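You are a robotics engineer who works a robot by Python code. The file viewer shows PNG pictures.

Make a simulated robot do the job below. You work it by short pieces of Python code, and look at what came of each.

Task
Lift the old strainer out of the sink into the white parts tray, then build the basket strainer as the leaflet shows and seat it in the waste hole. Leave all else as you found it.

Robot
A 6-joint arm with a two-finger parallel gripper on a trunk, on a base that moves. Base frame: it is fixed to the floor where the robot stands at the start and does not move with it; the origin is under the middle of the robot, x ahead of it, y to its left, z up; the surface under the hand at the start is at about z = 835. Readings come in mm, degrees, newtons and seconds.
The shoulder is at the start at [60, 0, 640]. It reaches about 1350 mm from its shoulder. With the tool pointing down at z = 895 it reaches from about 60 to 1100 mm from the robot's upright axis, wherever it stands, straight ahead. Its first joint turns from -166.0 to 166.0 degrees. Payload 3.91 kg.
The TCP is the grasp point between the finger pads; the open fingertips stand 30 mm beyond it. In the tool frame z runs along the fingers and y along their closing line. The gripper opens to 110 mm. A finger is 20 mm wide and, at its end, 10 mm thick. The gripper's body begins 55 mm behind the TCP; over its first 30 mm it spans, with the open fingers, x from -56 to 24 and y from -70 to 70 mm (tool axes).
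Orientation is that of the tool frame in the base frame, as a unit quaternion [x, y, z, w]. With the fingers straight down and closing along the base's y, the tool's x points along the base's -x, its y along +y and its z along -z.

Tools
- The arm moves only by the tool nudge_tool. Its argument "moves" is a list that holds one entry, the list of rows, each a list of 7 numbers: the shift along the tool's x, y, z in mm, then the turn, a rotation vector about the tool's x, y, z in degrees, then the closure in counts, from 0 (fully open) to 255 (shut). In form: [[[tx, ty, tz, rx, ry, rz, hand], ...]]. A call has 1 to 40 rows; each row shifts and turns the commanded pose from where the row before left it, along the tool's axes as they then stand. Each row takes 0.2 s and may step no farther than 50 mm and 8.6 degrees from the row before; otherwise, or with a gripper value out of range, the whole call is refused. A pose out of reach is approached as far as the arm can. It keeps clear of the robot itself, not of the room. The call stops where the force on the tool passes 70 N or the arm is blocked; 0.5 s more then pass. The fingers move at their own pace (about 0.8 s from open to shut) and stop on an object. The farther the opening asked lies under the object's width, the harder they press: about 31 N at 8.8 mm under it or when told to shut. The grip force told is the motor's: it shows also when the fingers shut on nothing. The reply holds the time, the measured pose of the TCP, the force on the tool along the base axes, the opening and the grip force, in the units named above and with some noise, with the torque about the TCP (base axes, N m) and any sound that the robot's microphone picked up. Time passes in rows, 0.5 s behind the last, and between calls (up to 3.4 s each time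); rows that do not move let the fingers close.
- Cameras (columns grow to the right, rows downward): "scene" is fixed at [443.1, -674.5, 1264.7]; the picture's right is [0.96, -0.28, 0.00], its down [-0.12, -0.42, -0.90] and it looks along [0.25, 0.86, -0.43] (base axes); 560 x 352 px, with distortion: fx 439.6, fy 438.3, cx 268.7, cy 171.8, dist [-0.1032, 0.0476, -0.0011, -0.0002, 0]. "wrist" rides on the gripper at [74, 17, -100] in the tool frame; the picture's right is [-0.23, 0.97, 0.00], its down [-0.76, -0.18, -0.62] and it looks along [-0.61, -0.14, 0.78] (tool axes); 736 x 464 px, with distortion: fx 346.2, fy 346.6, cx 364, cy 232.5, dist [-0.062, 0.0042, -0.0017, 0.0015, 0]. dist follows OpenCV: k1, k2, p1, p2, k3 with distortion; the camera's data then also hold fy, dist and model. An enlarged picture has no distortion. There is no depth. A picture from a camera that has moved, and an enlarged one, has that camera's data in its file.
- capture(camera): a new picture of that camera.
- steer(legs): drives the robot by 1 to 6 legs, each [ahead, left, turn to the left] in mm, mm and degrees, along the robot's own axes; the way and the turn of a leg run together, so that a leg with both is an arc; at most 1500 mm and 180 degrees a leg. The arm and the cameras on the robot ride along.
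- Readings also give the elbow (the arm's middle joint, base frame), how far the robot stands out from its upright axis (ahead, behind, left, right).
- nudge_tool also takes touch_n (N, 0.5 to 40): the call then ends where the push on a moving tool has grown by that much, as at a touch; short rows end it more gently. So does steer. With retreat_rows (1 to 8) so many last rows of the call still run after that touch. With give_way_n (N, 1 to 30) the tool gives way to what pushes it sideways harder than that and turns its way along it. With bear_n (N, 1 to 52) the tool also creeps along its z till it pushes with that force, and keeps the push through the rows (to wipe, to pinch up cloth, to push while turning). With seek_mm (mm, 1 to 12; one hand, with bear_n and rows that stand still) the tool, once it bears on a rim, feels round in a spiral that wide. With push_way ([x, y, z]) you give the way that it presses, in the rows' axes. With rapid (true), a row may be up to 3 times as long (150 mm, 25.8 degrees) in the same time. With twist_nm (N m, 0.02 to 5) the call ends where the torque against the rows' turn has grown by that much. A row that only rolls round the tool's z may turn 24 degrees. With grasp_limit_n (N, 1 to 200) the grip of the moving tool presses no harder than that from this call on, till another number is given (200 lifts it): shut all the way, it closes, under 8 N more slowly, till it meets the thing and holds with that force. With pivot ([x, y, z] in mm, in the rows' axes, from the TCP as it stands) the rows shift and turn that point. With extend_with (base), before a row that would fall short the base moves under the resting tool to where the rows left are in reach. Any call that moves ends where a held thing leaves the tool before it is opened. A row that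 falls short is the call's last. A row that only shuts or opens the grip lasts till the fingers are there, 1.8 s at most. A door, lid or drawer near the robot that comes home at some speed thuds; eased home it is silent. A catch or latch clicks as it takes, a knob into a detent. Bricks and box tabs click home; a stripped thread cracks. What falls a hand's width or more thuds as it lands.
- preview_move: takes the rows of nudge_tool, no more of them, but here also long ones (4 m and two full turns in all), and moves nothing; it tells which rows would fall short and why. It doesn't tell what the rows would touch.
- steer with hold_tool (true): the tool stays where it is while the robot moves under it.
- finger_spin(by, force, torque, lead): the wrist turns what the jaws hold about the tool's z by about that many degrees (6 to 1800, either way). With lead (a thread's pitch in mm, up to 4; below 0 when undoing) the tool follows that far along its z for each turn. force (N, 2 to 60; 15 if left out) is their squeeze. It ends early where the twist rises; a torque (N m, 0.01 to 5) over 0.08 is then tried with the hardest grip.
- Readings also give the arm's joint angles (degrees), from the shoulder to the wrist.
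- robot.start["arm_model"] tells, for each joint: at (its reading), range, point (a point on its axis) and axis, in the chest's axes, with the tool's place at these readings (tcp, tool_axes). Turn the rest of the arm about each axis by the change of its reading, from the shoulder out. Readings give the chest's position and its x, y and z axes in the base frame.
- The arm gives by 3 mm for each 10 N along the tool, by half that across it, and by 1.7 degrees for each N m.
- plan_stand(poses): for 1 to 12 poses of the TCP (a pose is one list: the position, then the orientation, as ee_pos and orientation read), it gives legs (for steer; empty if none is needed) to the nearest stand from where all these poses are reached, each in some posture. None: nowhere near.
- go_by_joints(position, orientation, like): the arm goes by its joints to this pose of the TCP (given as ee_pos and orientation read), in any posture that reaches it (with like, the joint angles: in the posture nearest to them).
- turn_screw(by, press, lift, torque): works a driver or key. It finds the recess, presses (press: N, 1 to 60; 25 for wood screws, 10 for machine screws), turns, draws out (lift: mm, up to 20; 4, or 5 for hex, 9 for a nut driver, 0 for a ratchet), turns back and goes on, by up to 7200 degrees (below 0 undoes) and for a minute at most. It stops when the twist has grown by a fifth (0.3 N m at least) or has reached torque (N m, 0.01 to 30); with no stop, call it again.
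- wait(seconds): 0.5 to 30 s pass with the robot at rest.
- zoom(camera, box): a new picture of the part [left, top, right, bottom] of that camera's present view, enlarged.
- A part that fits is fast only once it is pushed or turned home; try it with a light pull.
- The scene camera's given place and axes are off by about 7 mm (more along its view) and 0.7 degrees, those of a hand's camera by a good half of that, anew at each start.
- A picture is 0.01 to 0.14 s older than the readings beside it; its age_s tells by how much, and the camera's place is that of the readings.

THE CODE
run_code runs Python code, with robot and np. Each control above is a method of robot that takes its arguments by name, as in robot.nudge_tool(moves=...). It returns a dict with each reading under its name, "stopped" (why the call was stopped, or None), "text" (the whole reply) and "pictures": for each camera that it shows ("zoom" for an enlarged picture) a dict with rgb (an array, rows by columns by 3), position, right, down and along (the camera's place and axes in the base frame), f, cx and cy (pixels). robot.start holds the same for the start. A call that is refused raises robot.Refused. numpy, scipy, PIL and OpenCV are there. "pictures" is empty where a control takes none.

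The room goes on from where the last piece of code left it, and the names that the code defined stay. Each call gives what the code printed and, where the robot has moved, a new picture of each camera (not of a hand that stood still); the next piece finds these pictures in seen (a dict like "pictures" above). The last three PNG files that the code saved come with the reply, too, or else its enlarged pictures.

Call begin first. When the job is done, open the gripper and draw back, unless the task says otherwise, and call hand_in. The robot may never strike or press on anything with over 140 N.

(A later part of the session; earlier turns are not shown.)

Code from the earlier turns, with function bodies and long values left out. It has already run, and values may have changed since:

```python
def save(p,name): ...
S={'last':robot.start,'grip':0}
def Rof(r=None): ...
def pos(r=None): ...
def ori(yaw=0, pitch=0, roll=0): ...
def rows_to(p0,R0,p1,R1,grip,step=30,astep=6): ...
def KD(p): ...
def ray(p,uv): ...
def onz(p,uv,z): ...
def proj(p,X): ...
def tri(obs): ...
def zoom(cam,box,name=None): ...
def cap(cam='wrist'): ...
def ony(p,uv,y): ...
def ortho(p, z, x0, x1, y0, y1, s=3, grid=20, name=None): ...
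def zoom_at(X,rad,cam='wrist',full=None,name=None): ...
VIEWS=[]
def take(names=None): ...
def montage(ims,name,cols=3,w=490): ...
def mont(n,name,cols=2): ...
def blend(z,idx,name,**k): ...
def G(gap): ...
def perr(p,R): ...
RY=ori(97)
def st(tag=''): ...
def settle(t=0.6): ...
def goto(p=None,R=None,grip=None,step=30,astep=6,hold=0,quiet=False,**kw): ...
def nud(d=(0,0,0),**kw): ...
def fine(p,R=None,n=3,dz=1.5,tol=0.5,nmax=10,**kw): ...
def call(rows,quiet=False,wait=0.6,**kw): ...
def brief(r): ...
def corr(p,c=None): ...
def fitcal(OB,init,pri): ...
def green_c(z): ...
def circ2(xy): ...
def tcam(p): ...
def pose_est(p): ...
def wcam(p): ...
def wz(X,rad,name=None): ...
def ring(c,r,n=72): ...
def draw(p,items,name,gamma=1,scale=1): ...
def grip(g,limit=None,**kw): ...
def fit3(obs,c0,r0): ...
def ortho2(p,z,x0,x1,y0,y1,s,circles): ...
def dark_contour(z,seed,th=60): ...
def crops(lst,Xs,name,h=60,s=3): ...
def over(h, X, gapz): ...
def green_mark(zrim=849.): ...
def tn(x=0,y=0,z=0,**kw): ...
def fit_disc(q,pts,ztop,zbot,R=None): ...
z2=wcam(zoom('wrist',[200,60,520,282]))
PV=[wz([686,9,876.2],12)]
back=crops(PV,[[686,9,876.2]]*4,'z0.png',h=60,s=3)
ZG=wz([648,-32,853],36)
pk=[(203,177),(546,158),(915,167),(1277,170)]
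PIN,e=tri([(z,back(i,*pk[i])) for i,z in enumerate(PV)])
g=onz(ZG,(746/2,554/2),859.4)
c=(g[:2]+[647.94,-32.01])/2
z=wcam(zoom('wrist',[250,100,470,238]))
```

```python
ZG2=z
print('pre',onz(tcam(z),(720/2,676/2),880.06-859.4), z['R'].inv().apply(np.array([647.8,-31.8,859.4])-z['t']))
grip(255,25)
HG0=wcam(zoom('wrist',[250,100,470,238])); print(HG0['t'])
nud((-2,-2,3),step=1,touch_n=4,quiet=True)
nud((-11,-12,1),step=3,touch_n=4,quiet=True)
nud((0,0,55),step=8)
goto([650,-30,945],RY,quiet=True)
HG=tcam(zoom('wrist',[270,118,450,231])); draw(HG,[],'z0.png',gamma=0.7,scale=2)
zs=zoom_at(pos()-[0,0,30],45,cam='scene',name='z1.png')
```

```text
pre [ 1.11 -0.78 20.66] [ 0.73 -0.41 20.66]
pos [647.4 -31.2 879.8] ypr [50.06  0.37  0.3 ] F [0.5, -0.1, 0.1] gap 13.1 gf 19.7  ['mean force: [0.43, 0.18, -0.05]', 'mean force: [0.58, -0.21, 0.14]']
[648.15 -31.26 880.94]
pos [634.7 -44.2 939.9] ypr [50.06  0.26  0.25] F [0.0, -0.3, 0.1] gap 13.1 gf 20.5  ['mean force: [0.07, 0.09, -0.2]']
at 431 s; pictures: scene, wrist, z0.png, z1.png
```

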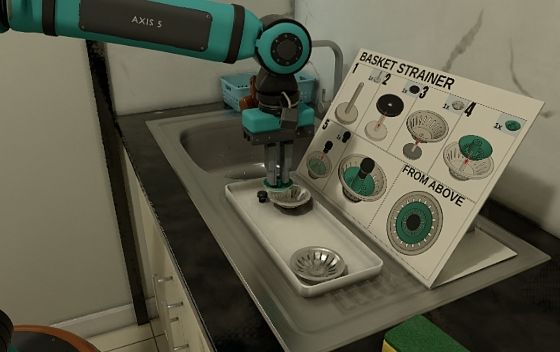

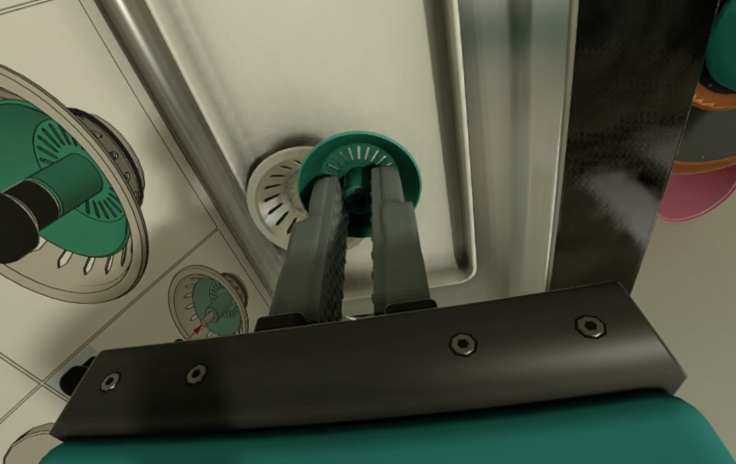

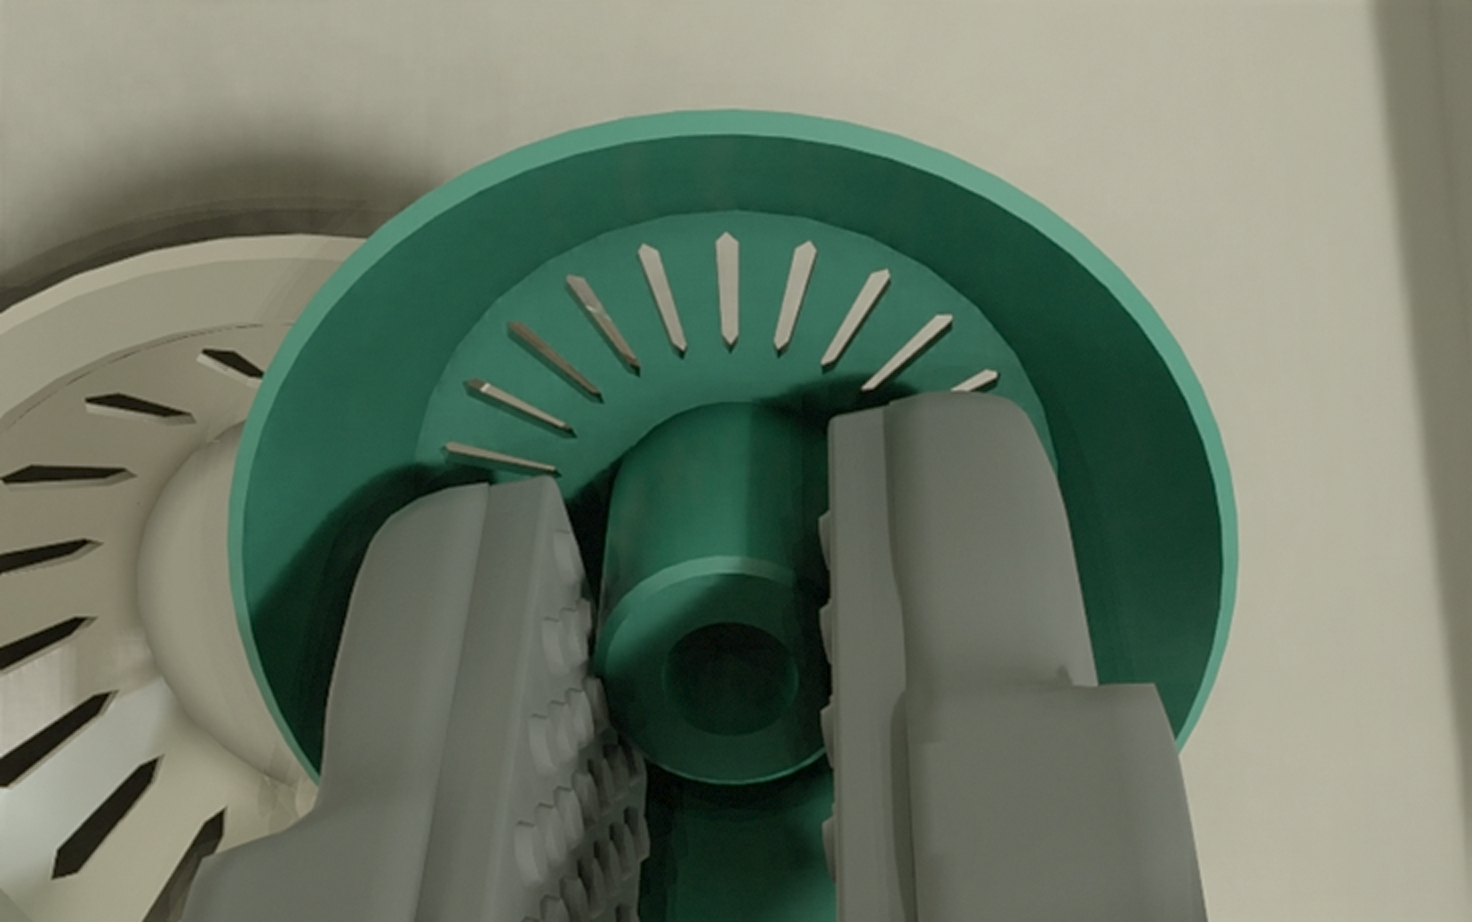

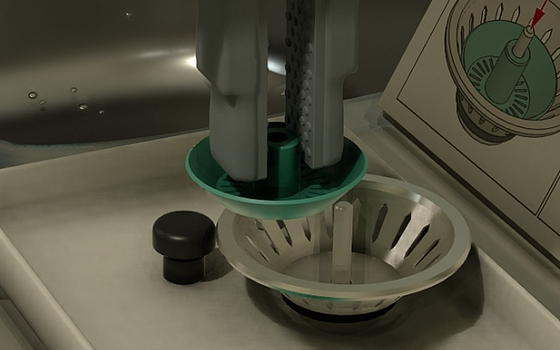

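```python
obs=[]
for i in (0,1,3,5,6,7,10):
    zz=VIEWS[i]['z']['green']; e=green_c(zz); H,W_=zz['rgb'].shape[:2]
    e=e[(e[:,0]>2)&(e[:,1]>2)&(e[:,0]<W_-3)&(e[:,1]<H-3)][::6]; obs.append((corr(zz),e))
    print(i,[np.round(np.r_[circ2(onz(corr(zz),e,q_)[:,:2])[0],circ2(onz(corr(zz),e,q_)[:,:2])[1:]],2) for q_ in (849,851)])
print(fit3(obs,[648,-32,850],27))
e=green_c(HG); e=e[e[:,1]<190]
for zz in (29,30,31): print(zz,circ2(onz(HG,e,zz)[:,:2]))
for zz in (20,20.8,21.6): print(onz(HG,(730.5/2,679/2),zz))
```

```text
0 [array([648.57, -32.13,  27.03,   0.08]), array([647.95, -32.03,  26.83,   0.07])]
1 [array([647.7 , -30.12,  27.19,   0.08]), array([647.54, -30.85,  26.95,   0.08])]
3 [array([648.3 , -30.93,  27.05,   0.13]), array([647.38, -31.97,  26.82,   0.13])]
5 [array([647.53, -33.8 ,  27.28,   0.12]), array([647.83, -32.4 ,  27.05,   0.12])]
6 [array([647.86, -32.62,  27.25,   0.07]), array([648.18, -33.08,  26.95,   0.07])]
7 [array([647.26, -32.13,  27.12,   0.04]), array([647.26, -32.2 ,  26.89,   0.04])]
10 [array([647.67, -30.29,  27.35,   0.17]), array([647.8 , -31.73,  27.04,   0.17])]
(array([647.68, -32.06, 851.3 ,  26.87]), np.float64(0.46792042138225115))
29 (array([10.91,  1.12]), np.float64(18.13195156911897), np.float64(3.700551028677149))
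30 (array([10.39,  0.97]), np.float64(18.273148405795503), np.float64(3.7293678991181194))
31 (array([9.87, 0.82]), np.float64(18.414345242472034), np.float64(3.758184769559095))
[ 1.29  0.07 20.  ]
[ 0.78 -0.06 20.8 ]
[ 0.27 -0.2  21.6 ]
at 431 s; pictures: none, as the robot has not moved
```

```python
e=green_c(HG); rr=np.linalg.norm(onz(HG,e,29)[:,:2]-[0.7,0],axis=1); e=e[(rr>26)&(e[:,1]<360)]
for zz in (28,29,30): print(zz,circ2(onz(HG,e,zz)[:,:2]))
hg=np.array([0.75,-0.05,40.0]); PIN=np.array([685.6,8.62,876.3])
T=over(hg,PIN,2.5); goto([T[0],T[1],935],step=10,quiet=True); goto(T+[0,0,4],step=4,quiet=True); goto(T,step=2,touch_n=2)
z2=wcam(zoom('wrist',[250,90,470,228])); print(z2['t']+z2['R'].apply(hg)-PIN)
draw(z2,[ring([*PIN[:2],867.3],40.3,120),ring([*PIN[:2],847.3],20,60)],'z0.png',gamma=0.7,scale=2)
zs=zoom_at([686,9,875],42,cam='scene',name='z1.png')
```

```text
28 (array([1.6 , 0.15]), np.float64(26.536164997791698), np.float64(0.1467004329056122))
29 (array([ 1.01, -0.  ]), np.float64(26.74442877610102), np.float64(0.14785178188309517))
30 (array([ 0.41, -0.16]), np.float64(26.952692554410344), np.float64(0.14900313086058))
pos [684.3   9.9 919.6] ypr [97.13 -0.25  0.07] F [0.0, 0.9, 0.4] gap 13.1 gf 20.1  ['mean force: [0.15, 0.41, 0.11]']
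[-0.71  0.5   3.21]
at 436 s; pictures: scene, wrist, z0.png, z1.png
```

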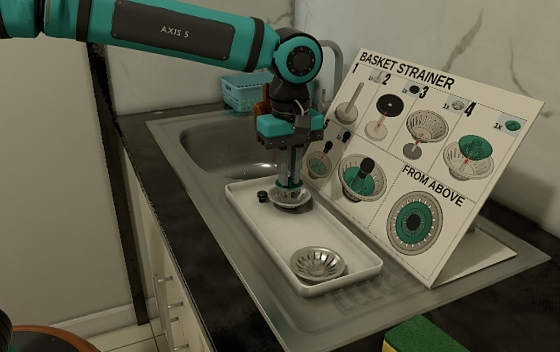

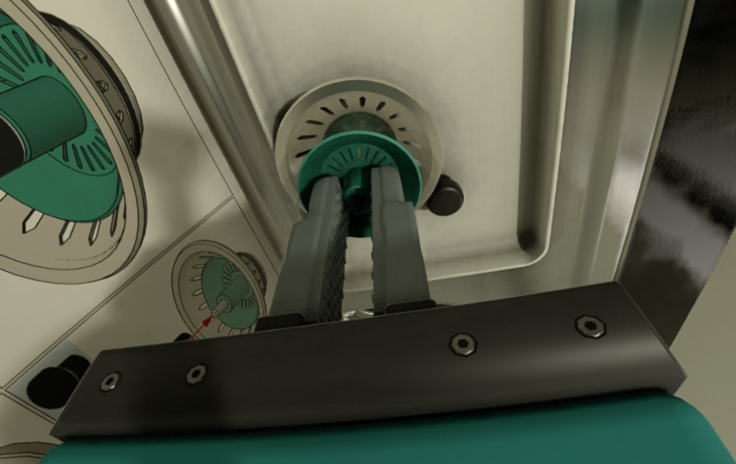

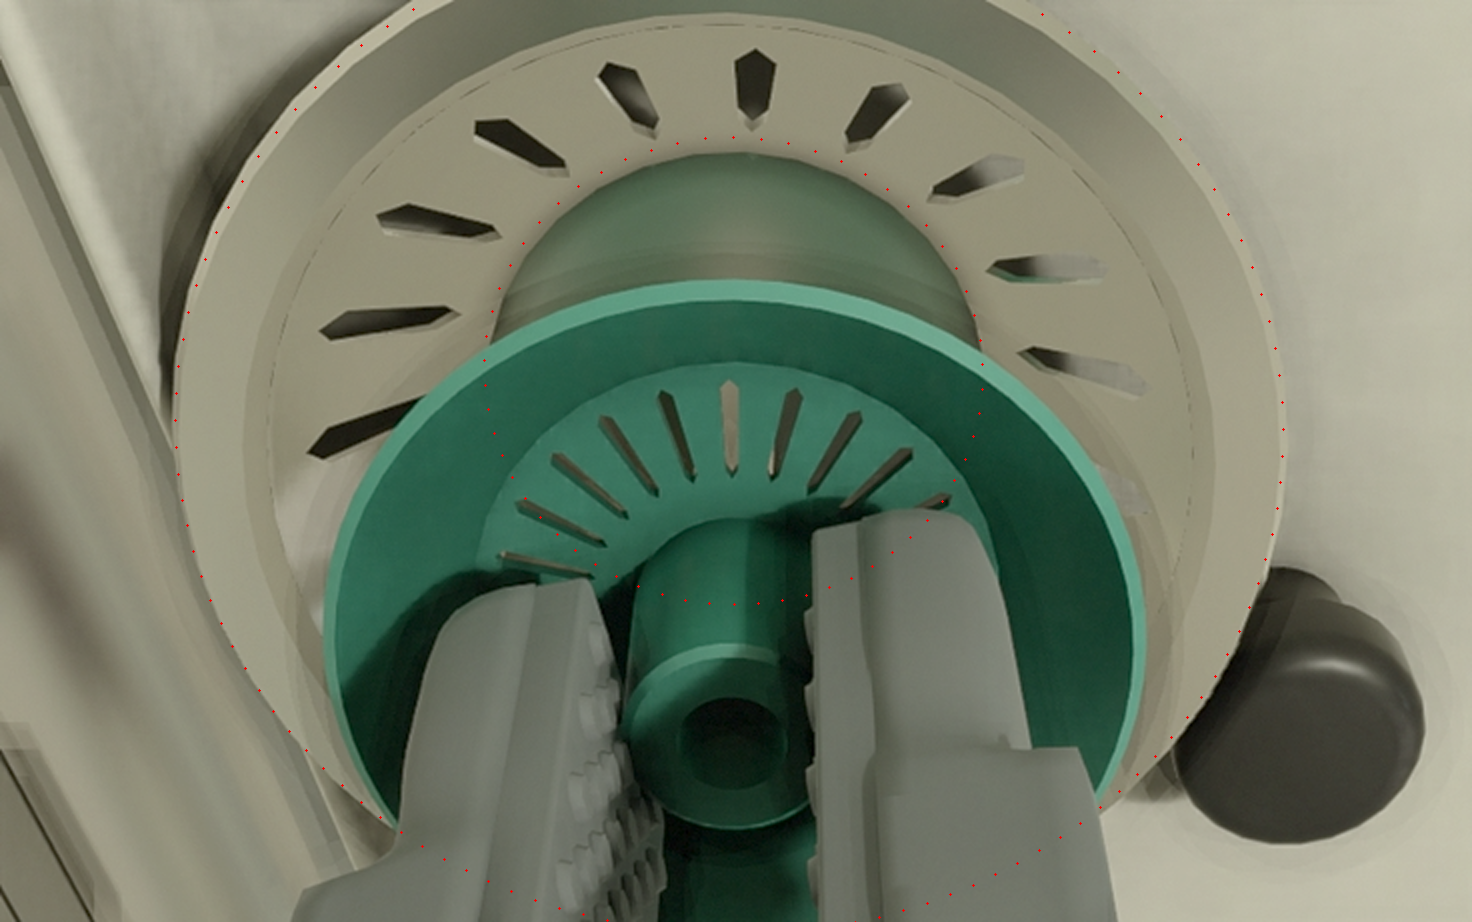

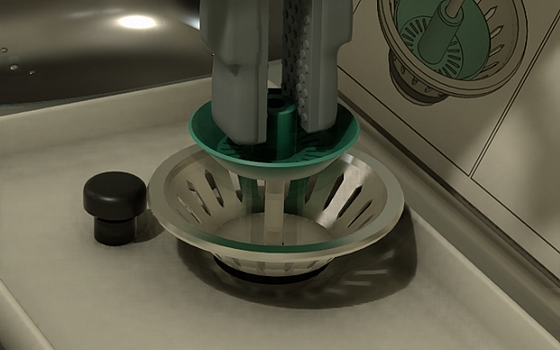

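```python
print(S['cp'],T)
call([[0.1,-0.5,0.6,0,0,0,255]]+[[0,0,0.7,0,0,0,255]]*14,touch_n=2)
z2=wcam(zoom('wrist',[250,90,470,228])); print(z2['t']+z2['R'].apply(hg)-PIN)
draw(z2,[ring([*PIN[:2],867.3],40.3,120),ring([*PIN[:2],847.3],20,60)],'z0.png',gamma=0.7,scale=2)
zs=zoom_at([686,9,875],42,cam='scene',name='z1.png')
```

```text
[685.41   9.6  918.93] [685.62   9.54 918.8 ]
pos [686.    8.9 909.9] ypr [97.13 -0.25  0.07] F [0.0, 0.4, -1.4] gap 13.1 gf 20.0  ['mean force: [-0.58, -0.28, -0.01]']
[ 0.7  -0.07 -6.46]
at 440 s; pictures: scene, wrist, z0.png, z1.png
```

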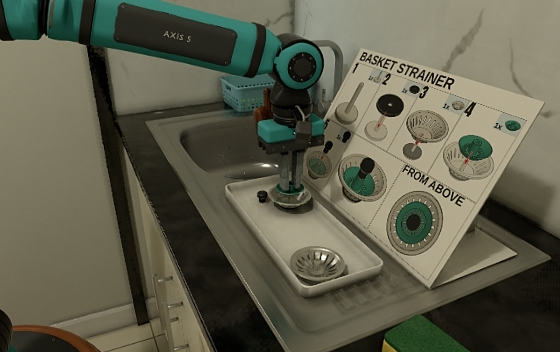

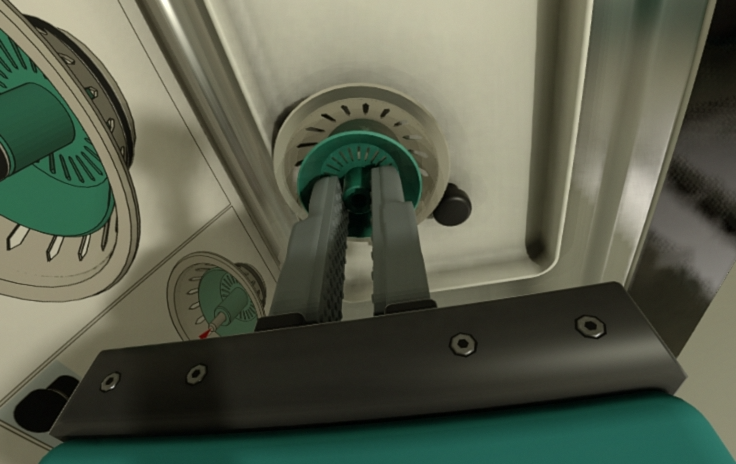

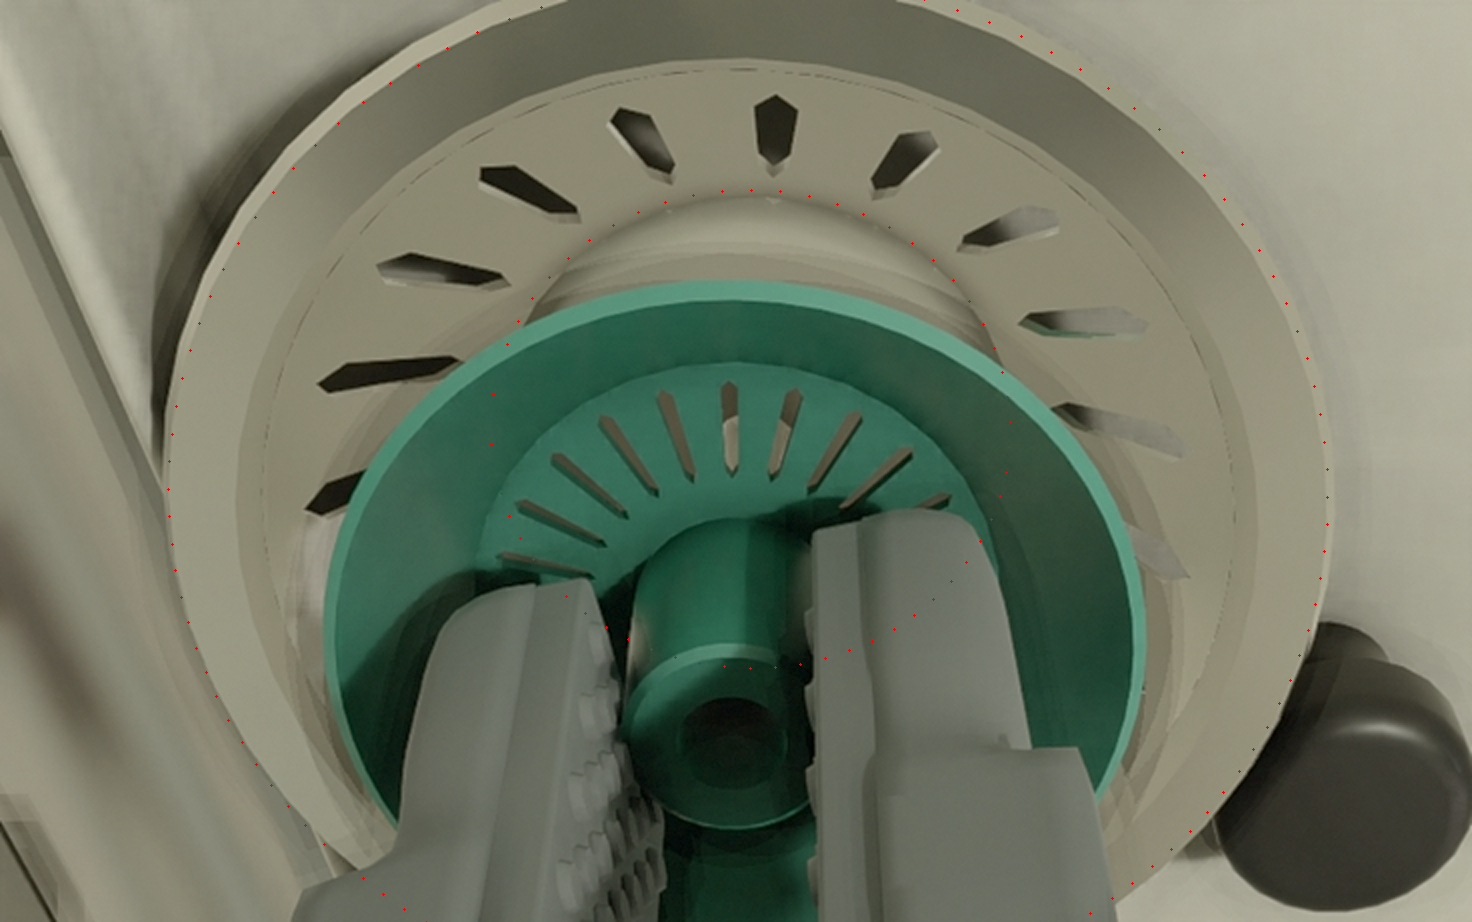

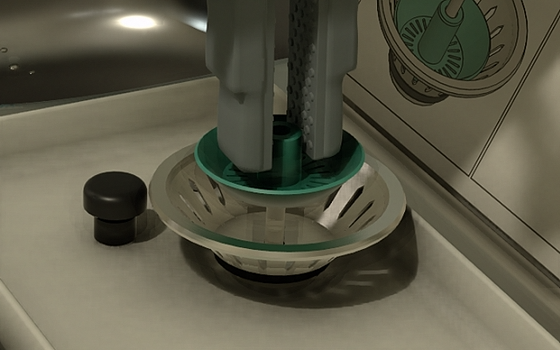

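```python
nud((-0.5,0,-15),step=1.2,touch_n=3)
if not S['last']['stopped']: nud((0,0,-12),step=0.7,touch_n=3)
z2=wcam(zoom('wrist',[240,90,480,241])); draw(z2,[],'z0.png',gamma=0.7)
zs=zoom_at([686,9,865],45,cam='scene',name='z1.png')
```

```text
pos [687.    9.5 893.6] ypr [97.13 -0.25  0.07] F [0.8, -0.5, -0.5] gap 13.1 gf 20.4  ['mean force: [0.23, 0.02, -0.03]']
pos [686.6   9.6 887.9] ypr [97.13 -0.25  0.07] F [0.2, -0.2, 1.2] gap 13.1 gf 20.5 STOP stopped in row 11: the force on the tool changed by as much as was asked; the commanded po ['mean force: [0.16, -0.21, 0.61]']
at 448 s; pictures: scene, wrist, z0.png, z1.png
```

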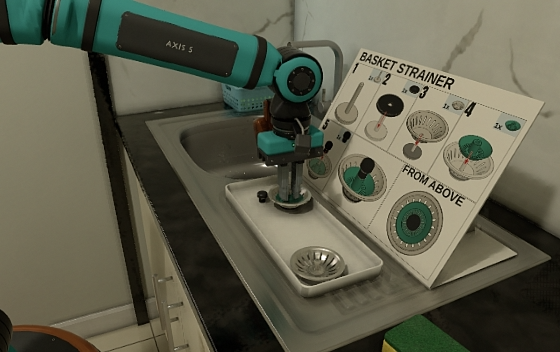

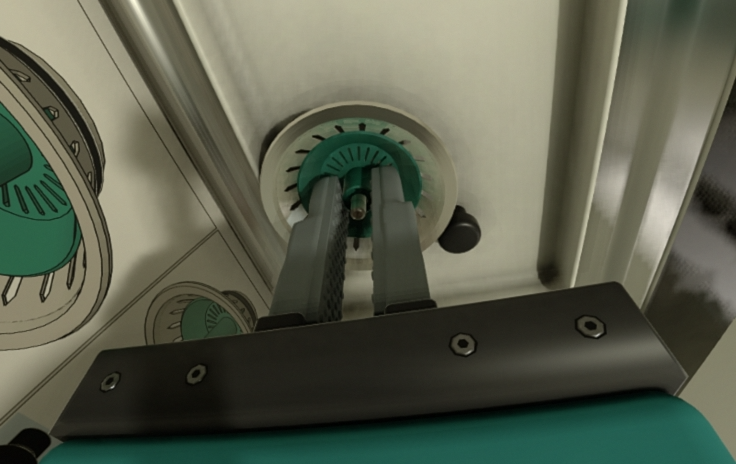

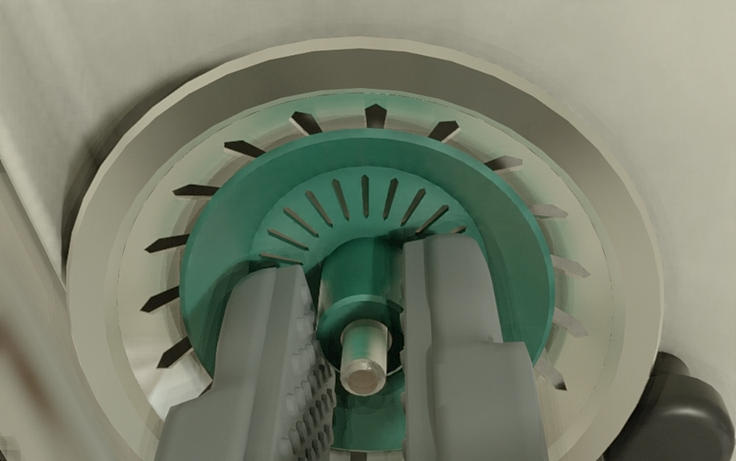

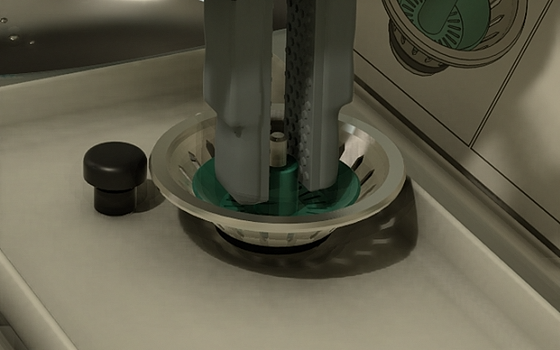

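```python
nud((0,0,-2.5),step=0.5,touch_n=6)
grip(G(21))
nud((0,0,42),step=5)
PV=[wz([686,9,876.2],12)]
goto([686,58,935],quiet=True); PV.append(wz([686,9,876.2],12))
goto([680,40,935],quiet=True); PV.append(wz([686,9,876.2],12))
goto([686,-45,925],grip=G(30),quiet=True); PV.append(wz([686,9,876.2],12))
back=crops(PV,[[686,9,876.2]]*4,'z0.png',h=60,s=3)
goto([641,39.5,930],ori(143),quiet=True)
ZK=wz([641,39.5,855],20); 
def knob_model(c,z0=840.3): return [ring([*c,z0],7,36),ring([*c,z0+11],10.3,48),ring([*c,z0+19],10.3,48),ring([*c,z0+21],8,36)]
draw(ZK,knob_model((641,39.5)),'z1.png',gamma=0.6,scale=2)
zk=corr(VIEWS[9]['z']['knob']); draw(zk,knob_model((641,39.5)),'z2.png',gamma=0.6,scale=2)
```

```text
pos [686.5  10.  887.8] ypr [97.13 -0.09  0.08] F [1.2, -0.4, 5.7] gap 13.1 gf 19.9  ['mean force: [0.51, -1.07, 5.44]']
pos [687.   10.2 889.1] ypr [97.13 -0.25  0.07] F [-0.6, -0.5, 0.3] gap 21.2 gf 0.1  ['mean force: [0.36, -0.12, 0.79]', 'mean force: [0.01, -0.25, -0.25]']
pos [685.8   7.6 927.5] ypr [97.13 -0.25  0.07] F [0.7, 0.6, 0.3] gap 21.2 gf 0.0  ['mean force: [0.0, -0.05, 0.1]']
at 462 s; pictures: scene, wrist, z0.png, z1.png, z2.png
```

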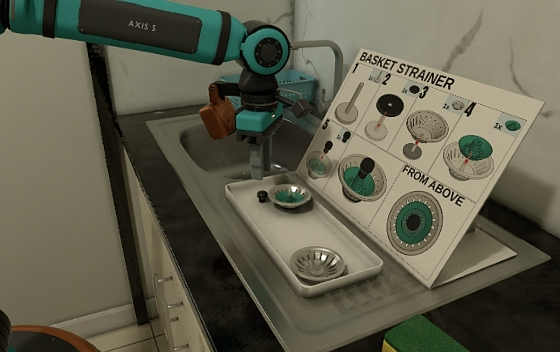

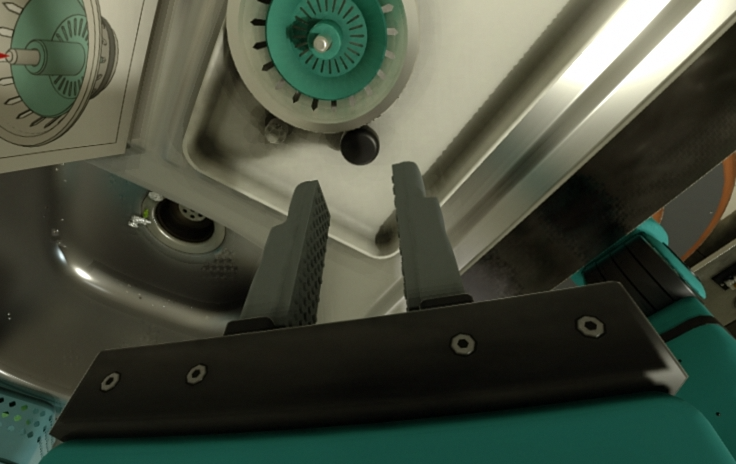

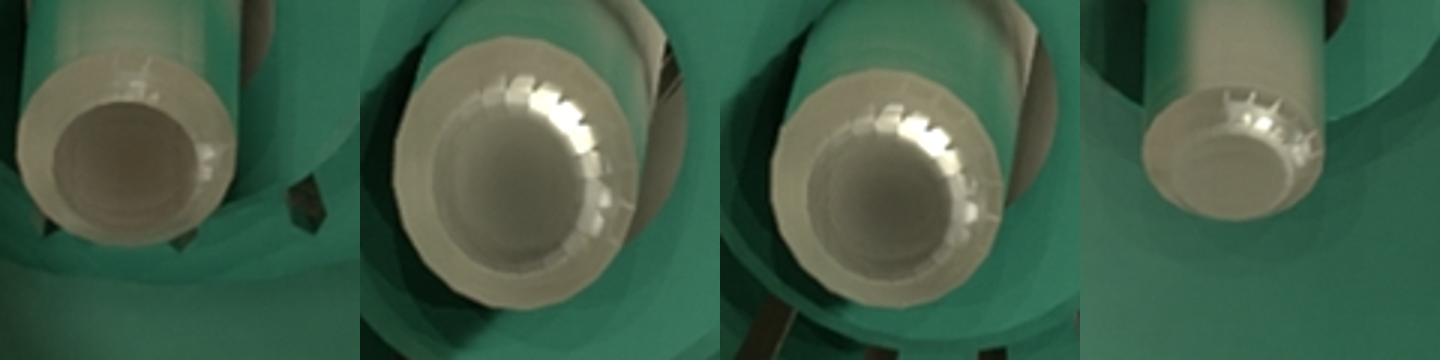

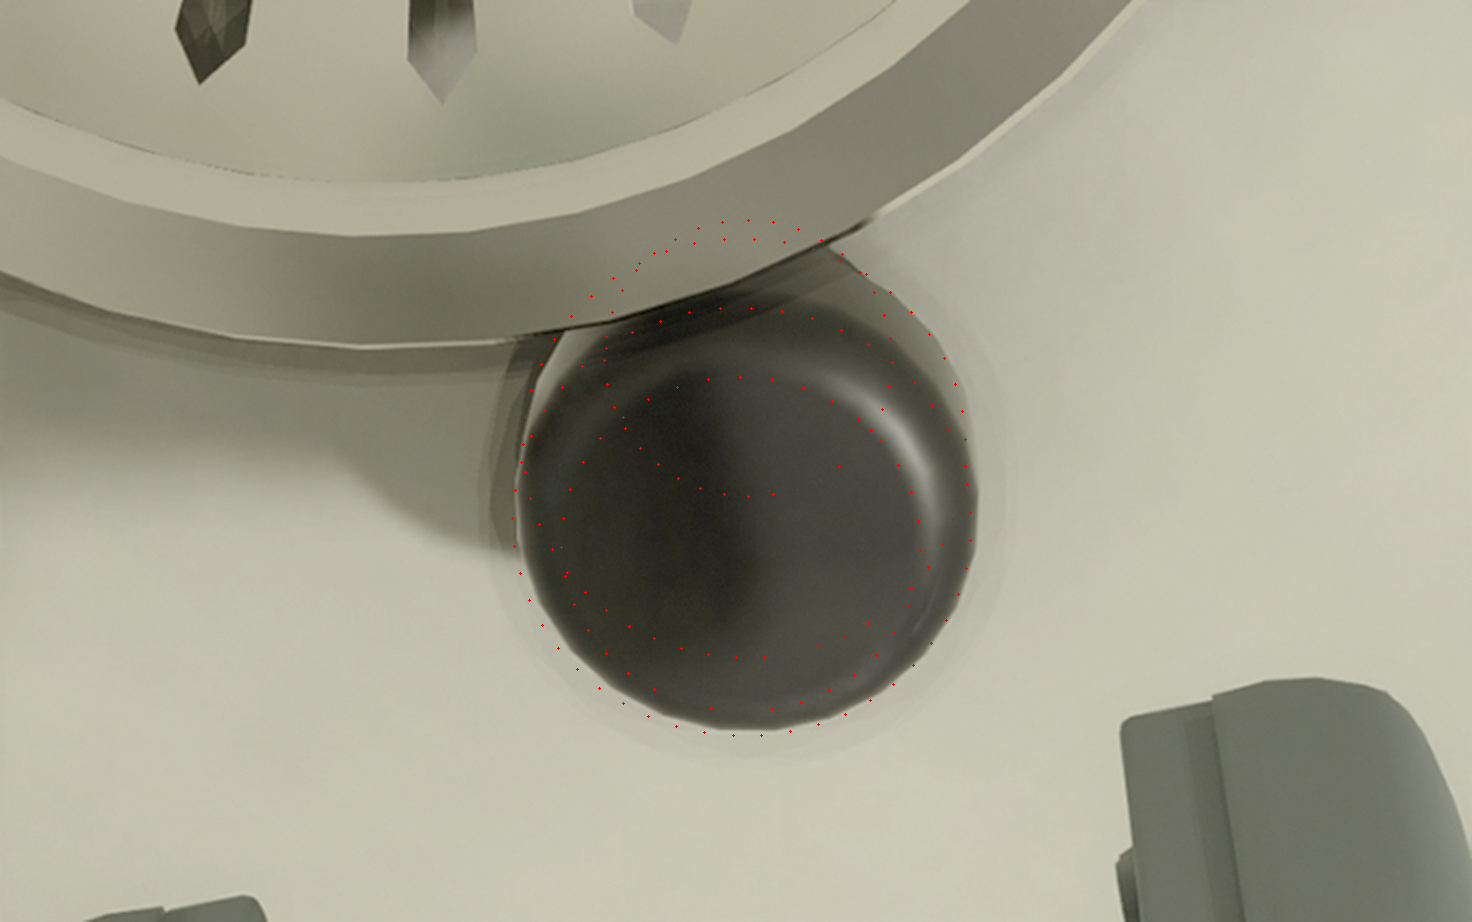

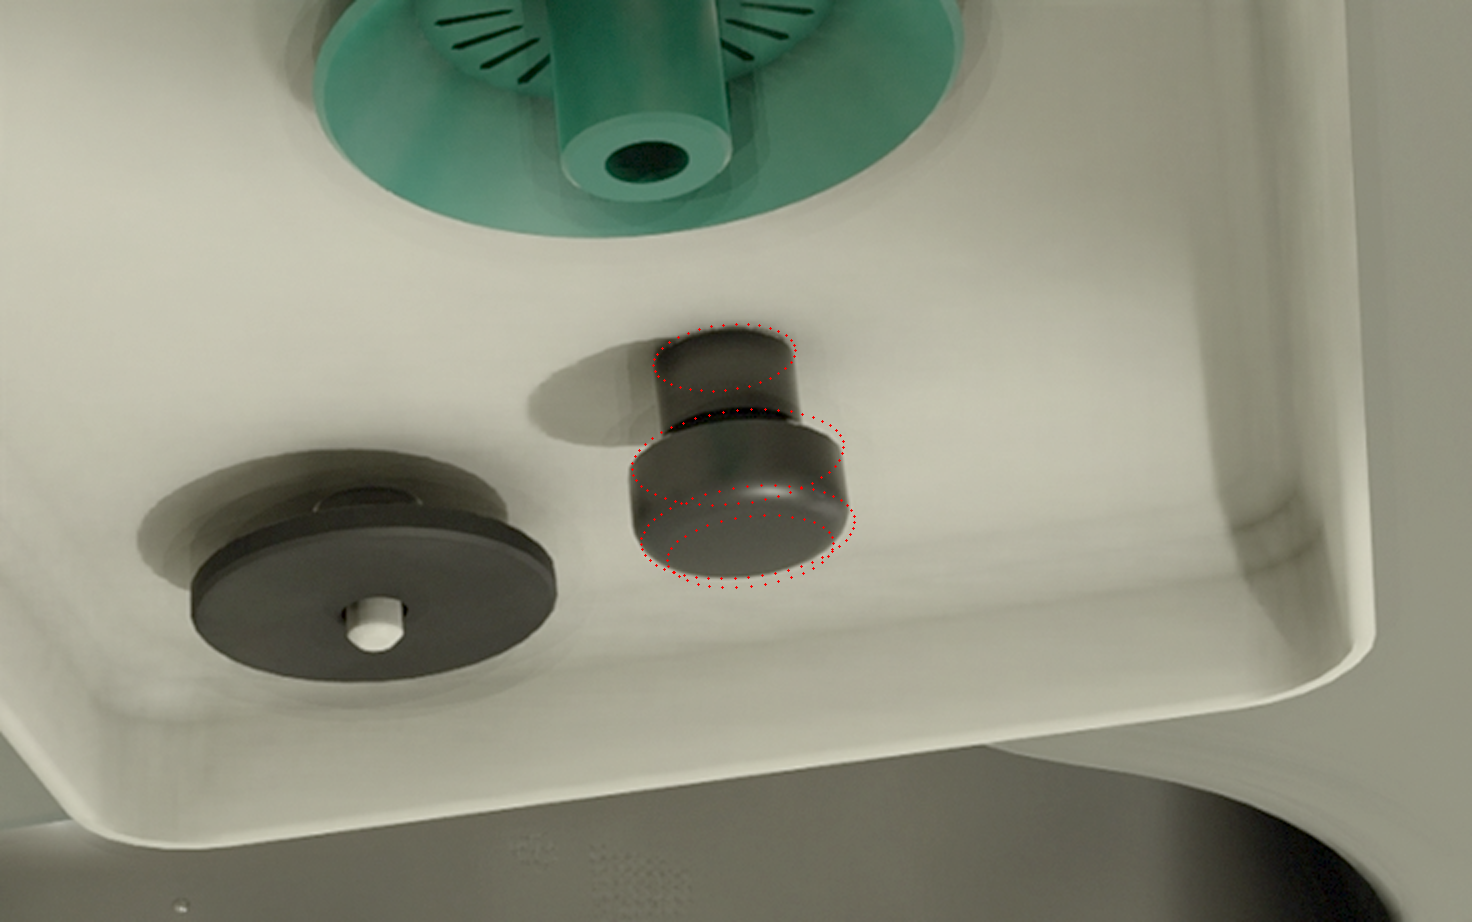

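```python
pk=[(127,168),(513,186),(885,204),(1233,177)]
PIN,e=tri([(z,back(i,*pk[i])) for i,z in enumerate(PV)]); print(PIN,e)
print(np.array([onz(z,back(i,*pk[i]),876.2) for i,z in enumerate(PV)]))
goto([641.1,39.3,900],step=8,quiet=True,touch_n=3)
goto([641.1,39.3,879],step=1.5,touch_n=2.5)
ZK2=wcam(zoom('wrist',[280,140,450,247])); draw(ZK2,knob_model((641.1,39.3)),'z0.png',gamma=0.6,scale=2); print(ZK2['t'])
zs=zoom_at([660,25,860],55,cam='scene',name='z1.png')
```

```text
[686.97   9.39 875.16] [0.6933517330625917, 0.25276831136306, 0.5498563778057756, 0.15398308998119092]
[[687.47   8.42 876.2 ]
 [686.72   9.04 876.2 ]
 [686.5    9.49 876.2 ]
 [686.9    8.66 876.2 ]]
pos [640.4  39.7 878.8] ypr [143.06   0.11  -0.04] F [-0.6, 0.5, -0.5] gap 29.9 gf 0.2  ['mean force: [-0.08, -0.28, 0.45]']
[640.52  40.14 878.77]
at 468 s; pictures: scene, wrist, z0.png, z1.png
```

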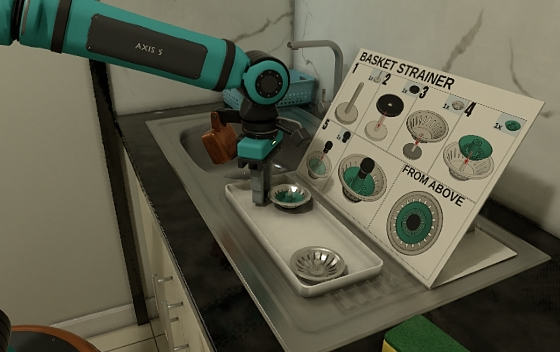

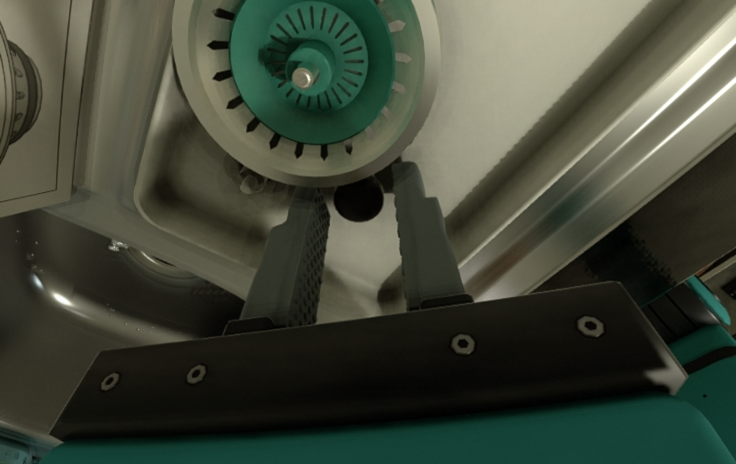

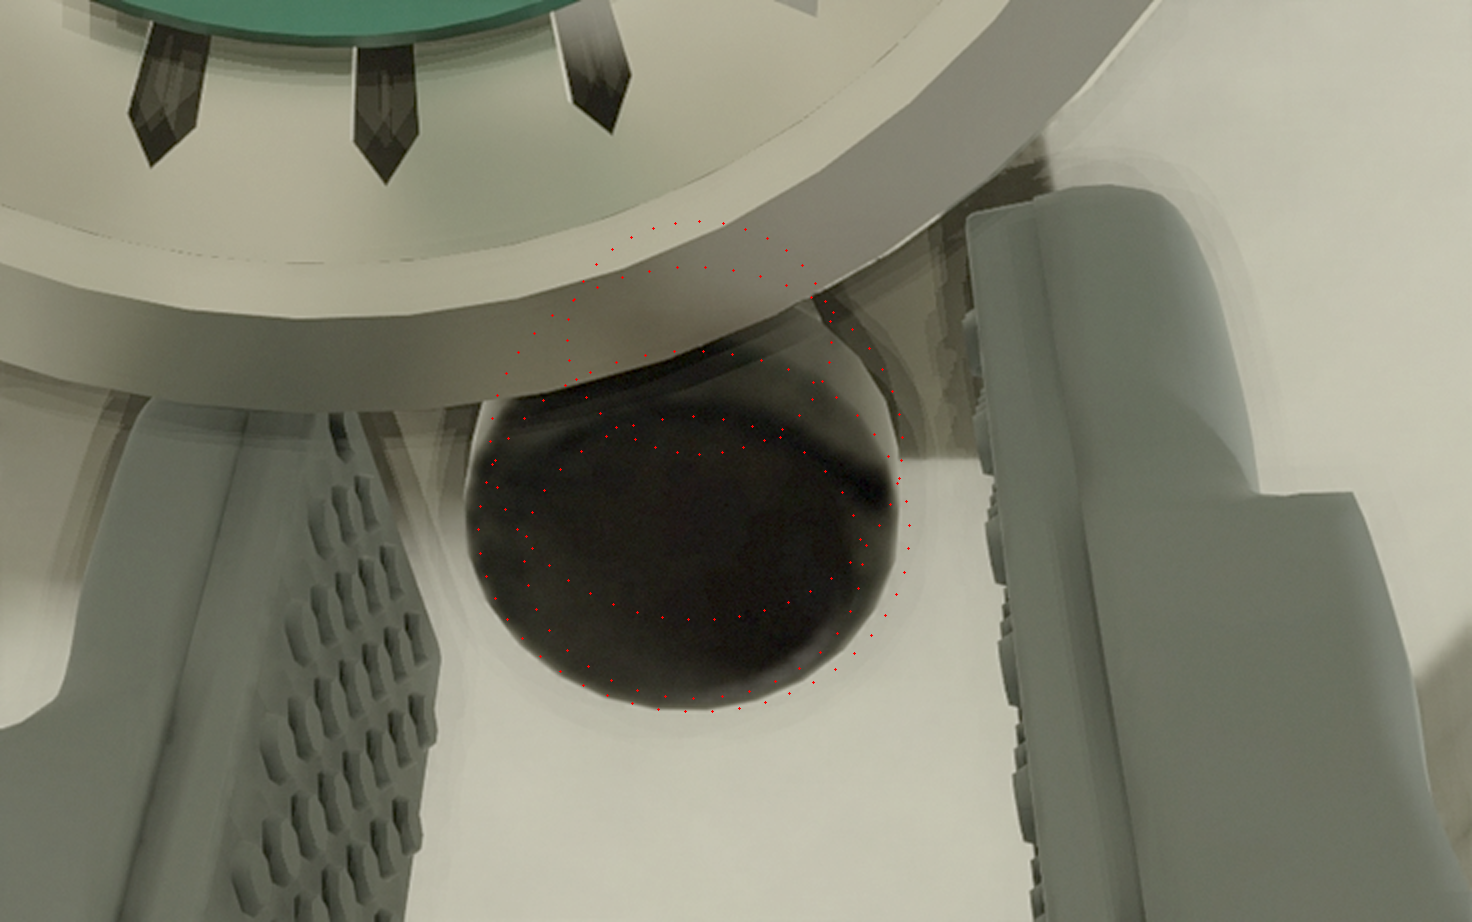

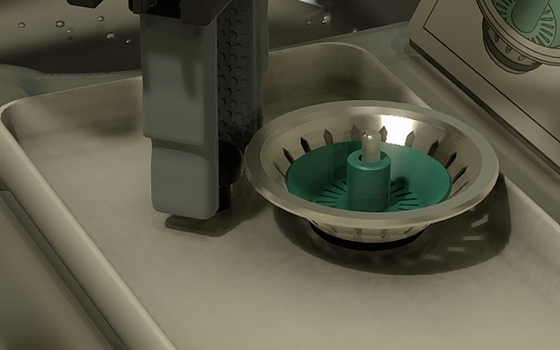

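```python
grip(255,50)
HK0=wcam(zoom('wrist',[280,140,450,247])); print(HK0['t'])
nud((-4,3,4),step=1.5,touch_n=4,quiet=True)
nud((0,0,50),step=8)
HK=tcam(zoom('wrist',[298,150,420,227]))
def knob_t(c,zb): return [ring([*c,zb],7,36),ring([*c,zb-11.5],10.3,48),ring([*c,zb-17.5],10.3,48),ring([*c,zb-20],8,36)]
draw(HK,knob_t((1,0),38.4),'z0.png',gamma=0.5,scale=2)
zs=zoom_at(pos()-[0,0,30],25,cam='scene',name='z1.png')
```

```text
pos [640.3  40.  878.9] ypr [143.06   0.11  -0.04] F [0.6, 0.1, 1.0] gap 19.0 gf 31.1  ['mean force: [-0.23, 0.03, 0.14]', 'mean force: [-0.38, -0.46, 0.85]']
[640.45  40.47 878.82]
pos [637.4  43.  932.5] ypr [143.06   0.11  -0.04] F [-0.1, -0.5, -0.1] gap 19.0 gf 30.7  ['mean force: [-0.04, -0.01, -0.18]']
at 474 s; pictures: scene, wrist, z0.png, z1.png
```

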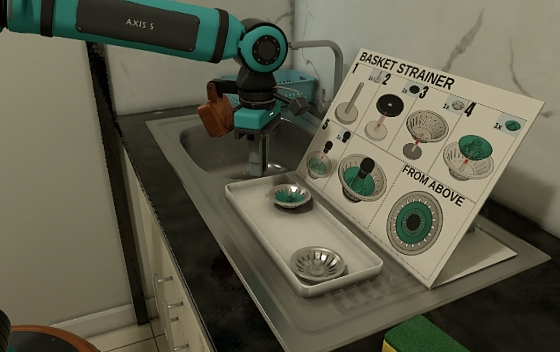

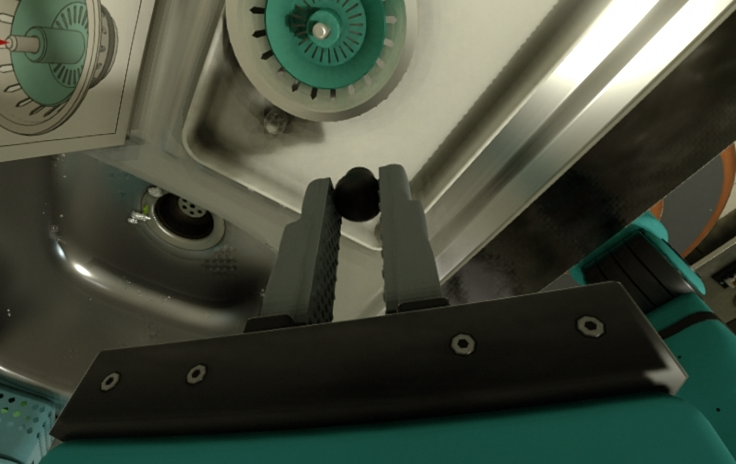

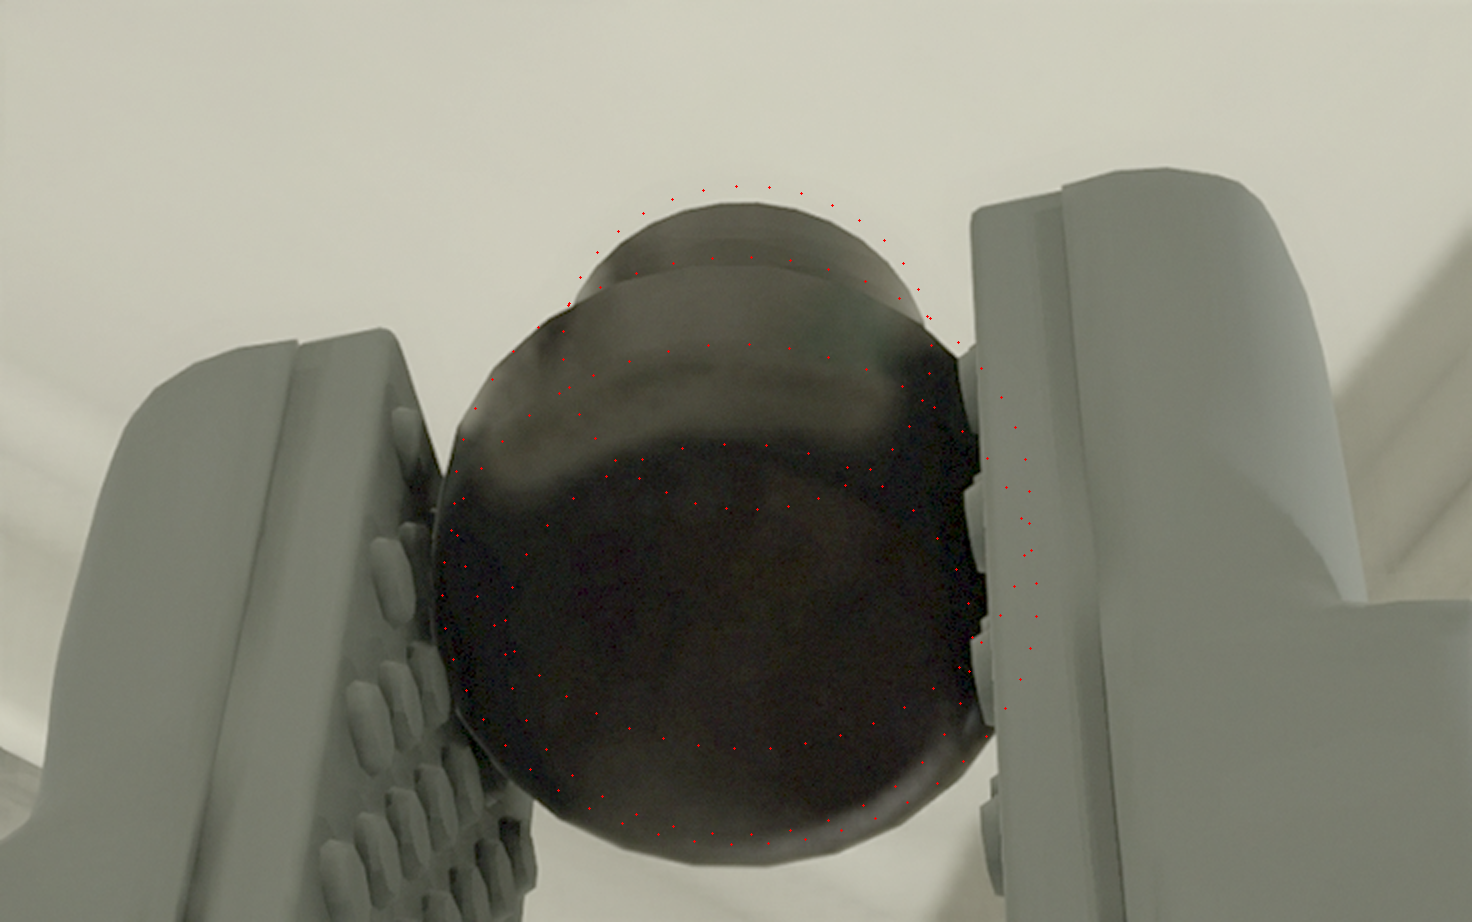

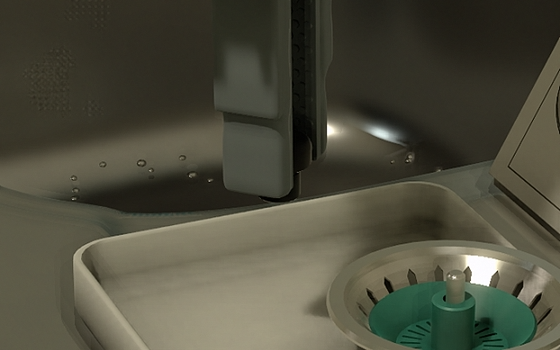

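```python
u=np.array([np.cos(np.radians(143)),np.sin(np.radians(143)),0]); P0=np.array([686.9,9.0,876.0])
PV=[]
for s_,h_ in [(55,56),(25,52),(0,68),(-25,54)]:
    goto(P0+u*s_+[0,0,h_],step=15,quiet=True); PV.append(wz(P0,12))
back=crops(PV,[P0]*4,'z0.png',h=60,s=3)
```

```text
at 480 s; pictures: scene, wrist, z0.png
```

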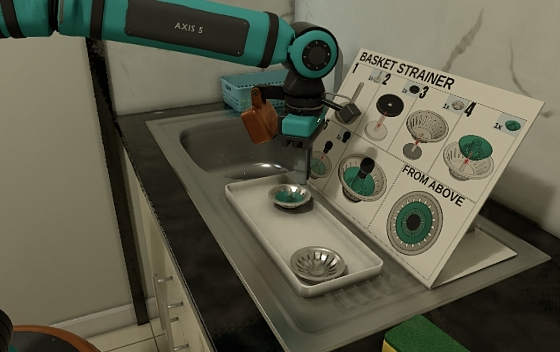

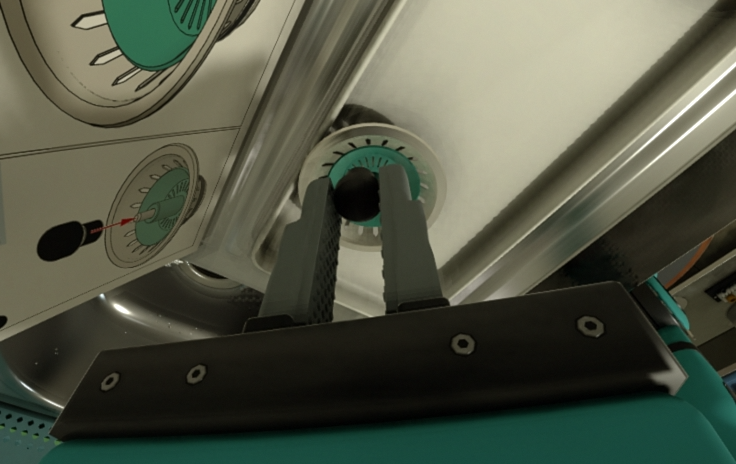

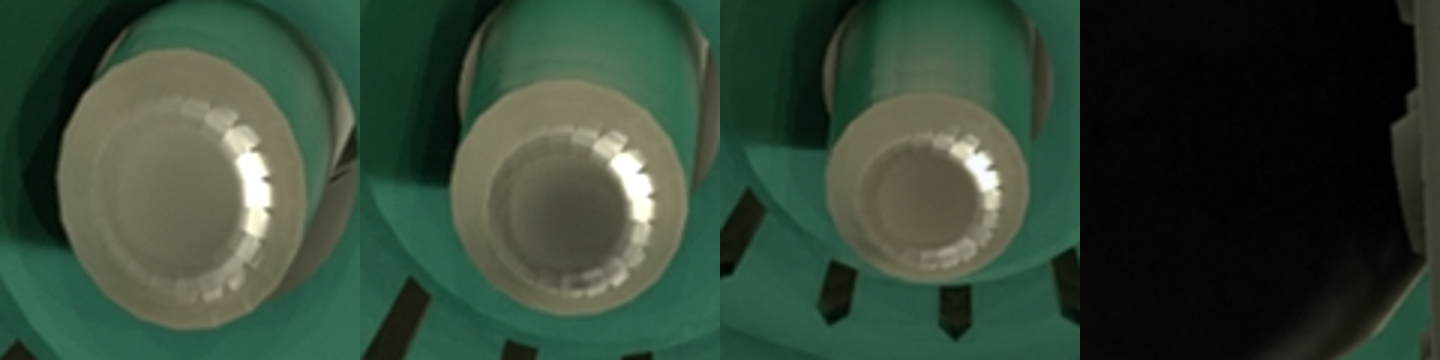

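```python
pk=[(179,198),(568,211),(926,204)]
Xs=np.array([onz(z,back(i,*pk[i]),876.0) for i,z in enumerate(PV[:3])]); print(Xs)
PIN=Xs.mean(0); hk=np.array([0.45,-0.1,38.3])
T=over(hk,PIN,3); goto([T[0],T[1],930],step=10,quiet=True); goto(T+[0,0,4],step=4,quiet=True); goto(T,step=2,touch_n=2)
z2=wcam(zoom('wrist',[290,118,430,206])); print(z2['t']+z2['R'].apply(hk)-PIN,S['cp']-T)
draw(z2,[ring([*PIN[:2],867.3],7,40),ring([*PIN[:2],859.2],26.9,90)],'z0.png',gamma=0.7,scale=2)
zs=zoom_at([687,9,878],15,cam='scene'); draw(zs,[],'z1.png',gamma=0.6,scale=2.5)
```

```text
[[686.75   9.29 876.  ]
 [685.98   9.17 876.  ]
 [685.92   9.1  876.  ]]
pos [688.    7.9 917.9] ypr [143.06   0.11  -0.04] F [0.0, 0.2, 0.9] gap 19.0 gf 31.0  ['mean force: [-0.28, -0.38, -0.18]']
[ 0.54 -0.42  3.23] [ 0.33 -0.22  0.09]
at 485 s; pictures: scene, wrist, z0.png, z1.png
```

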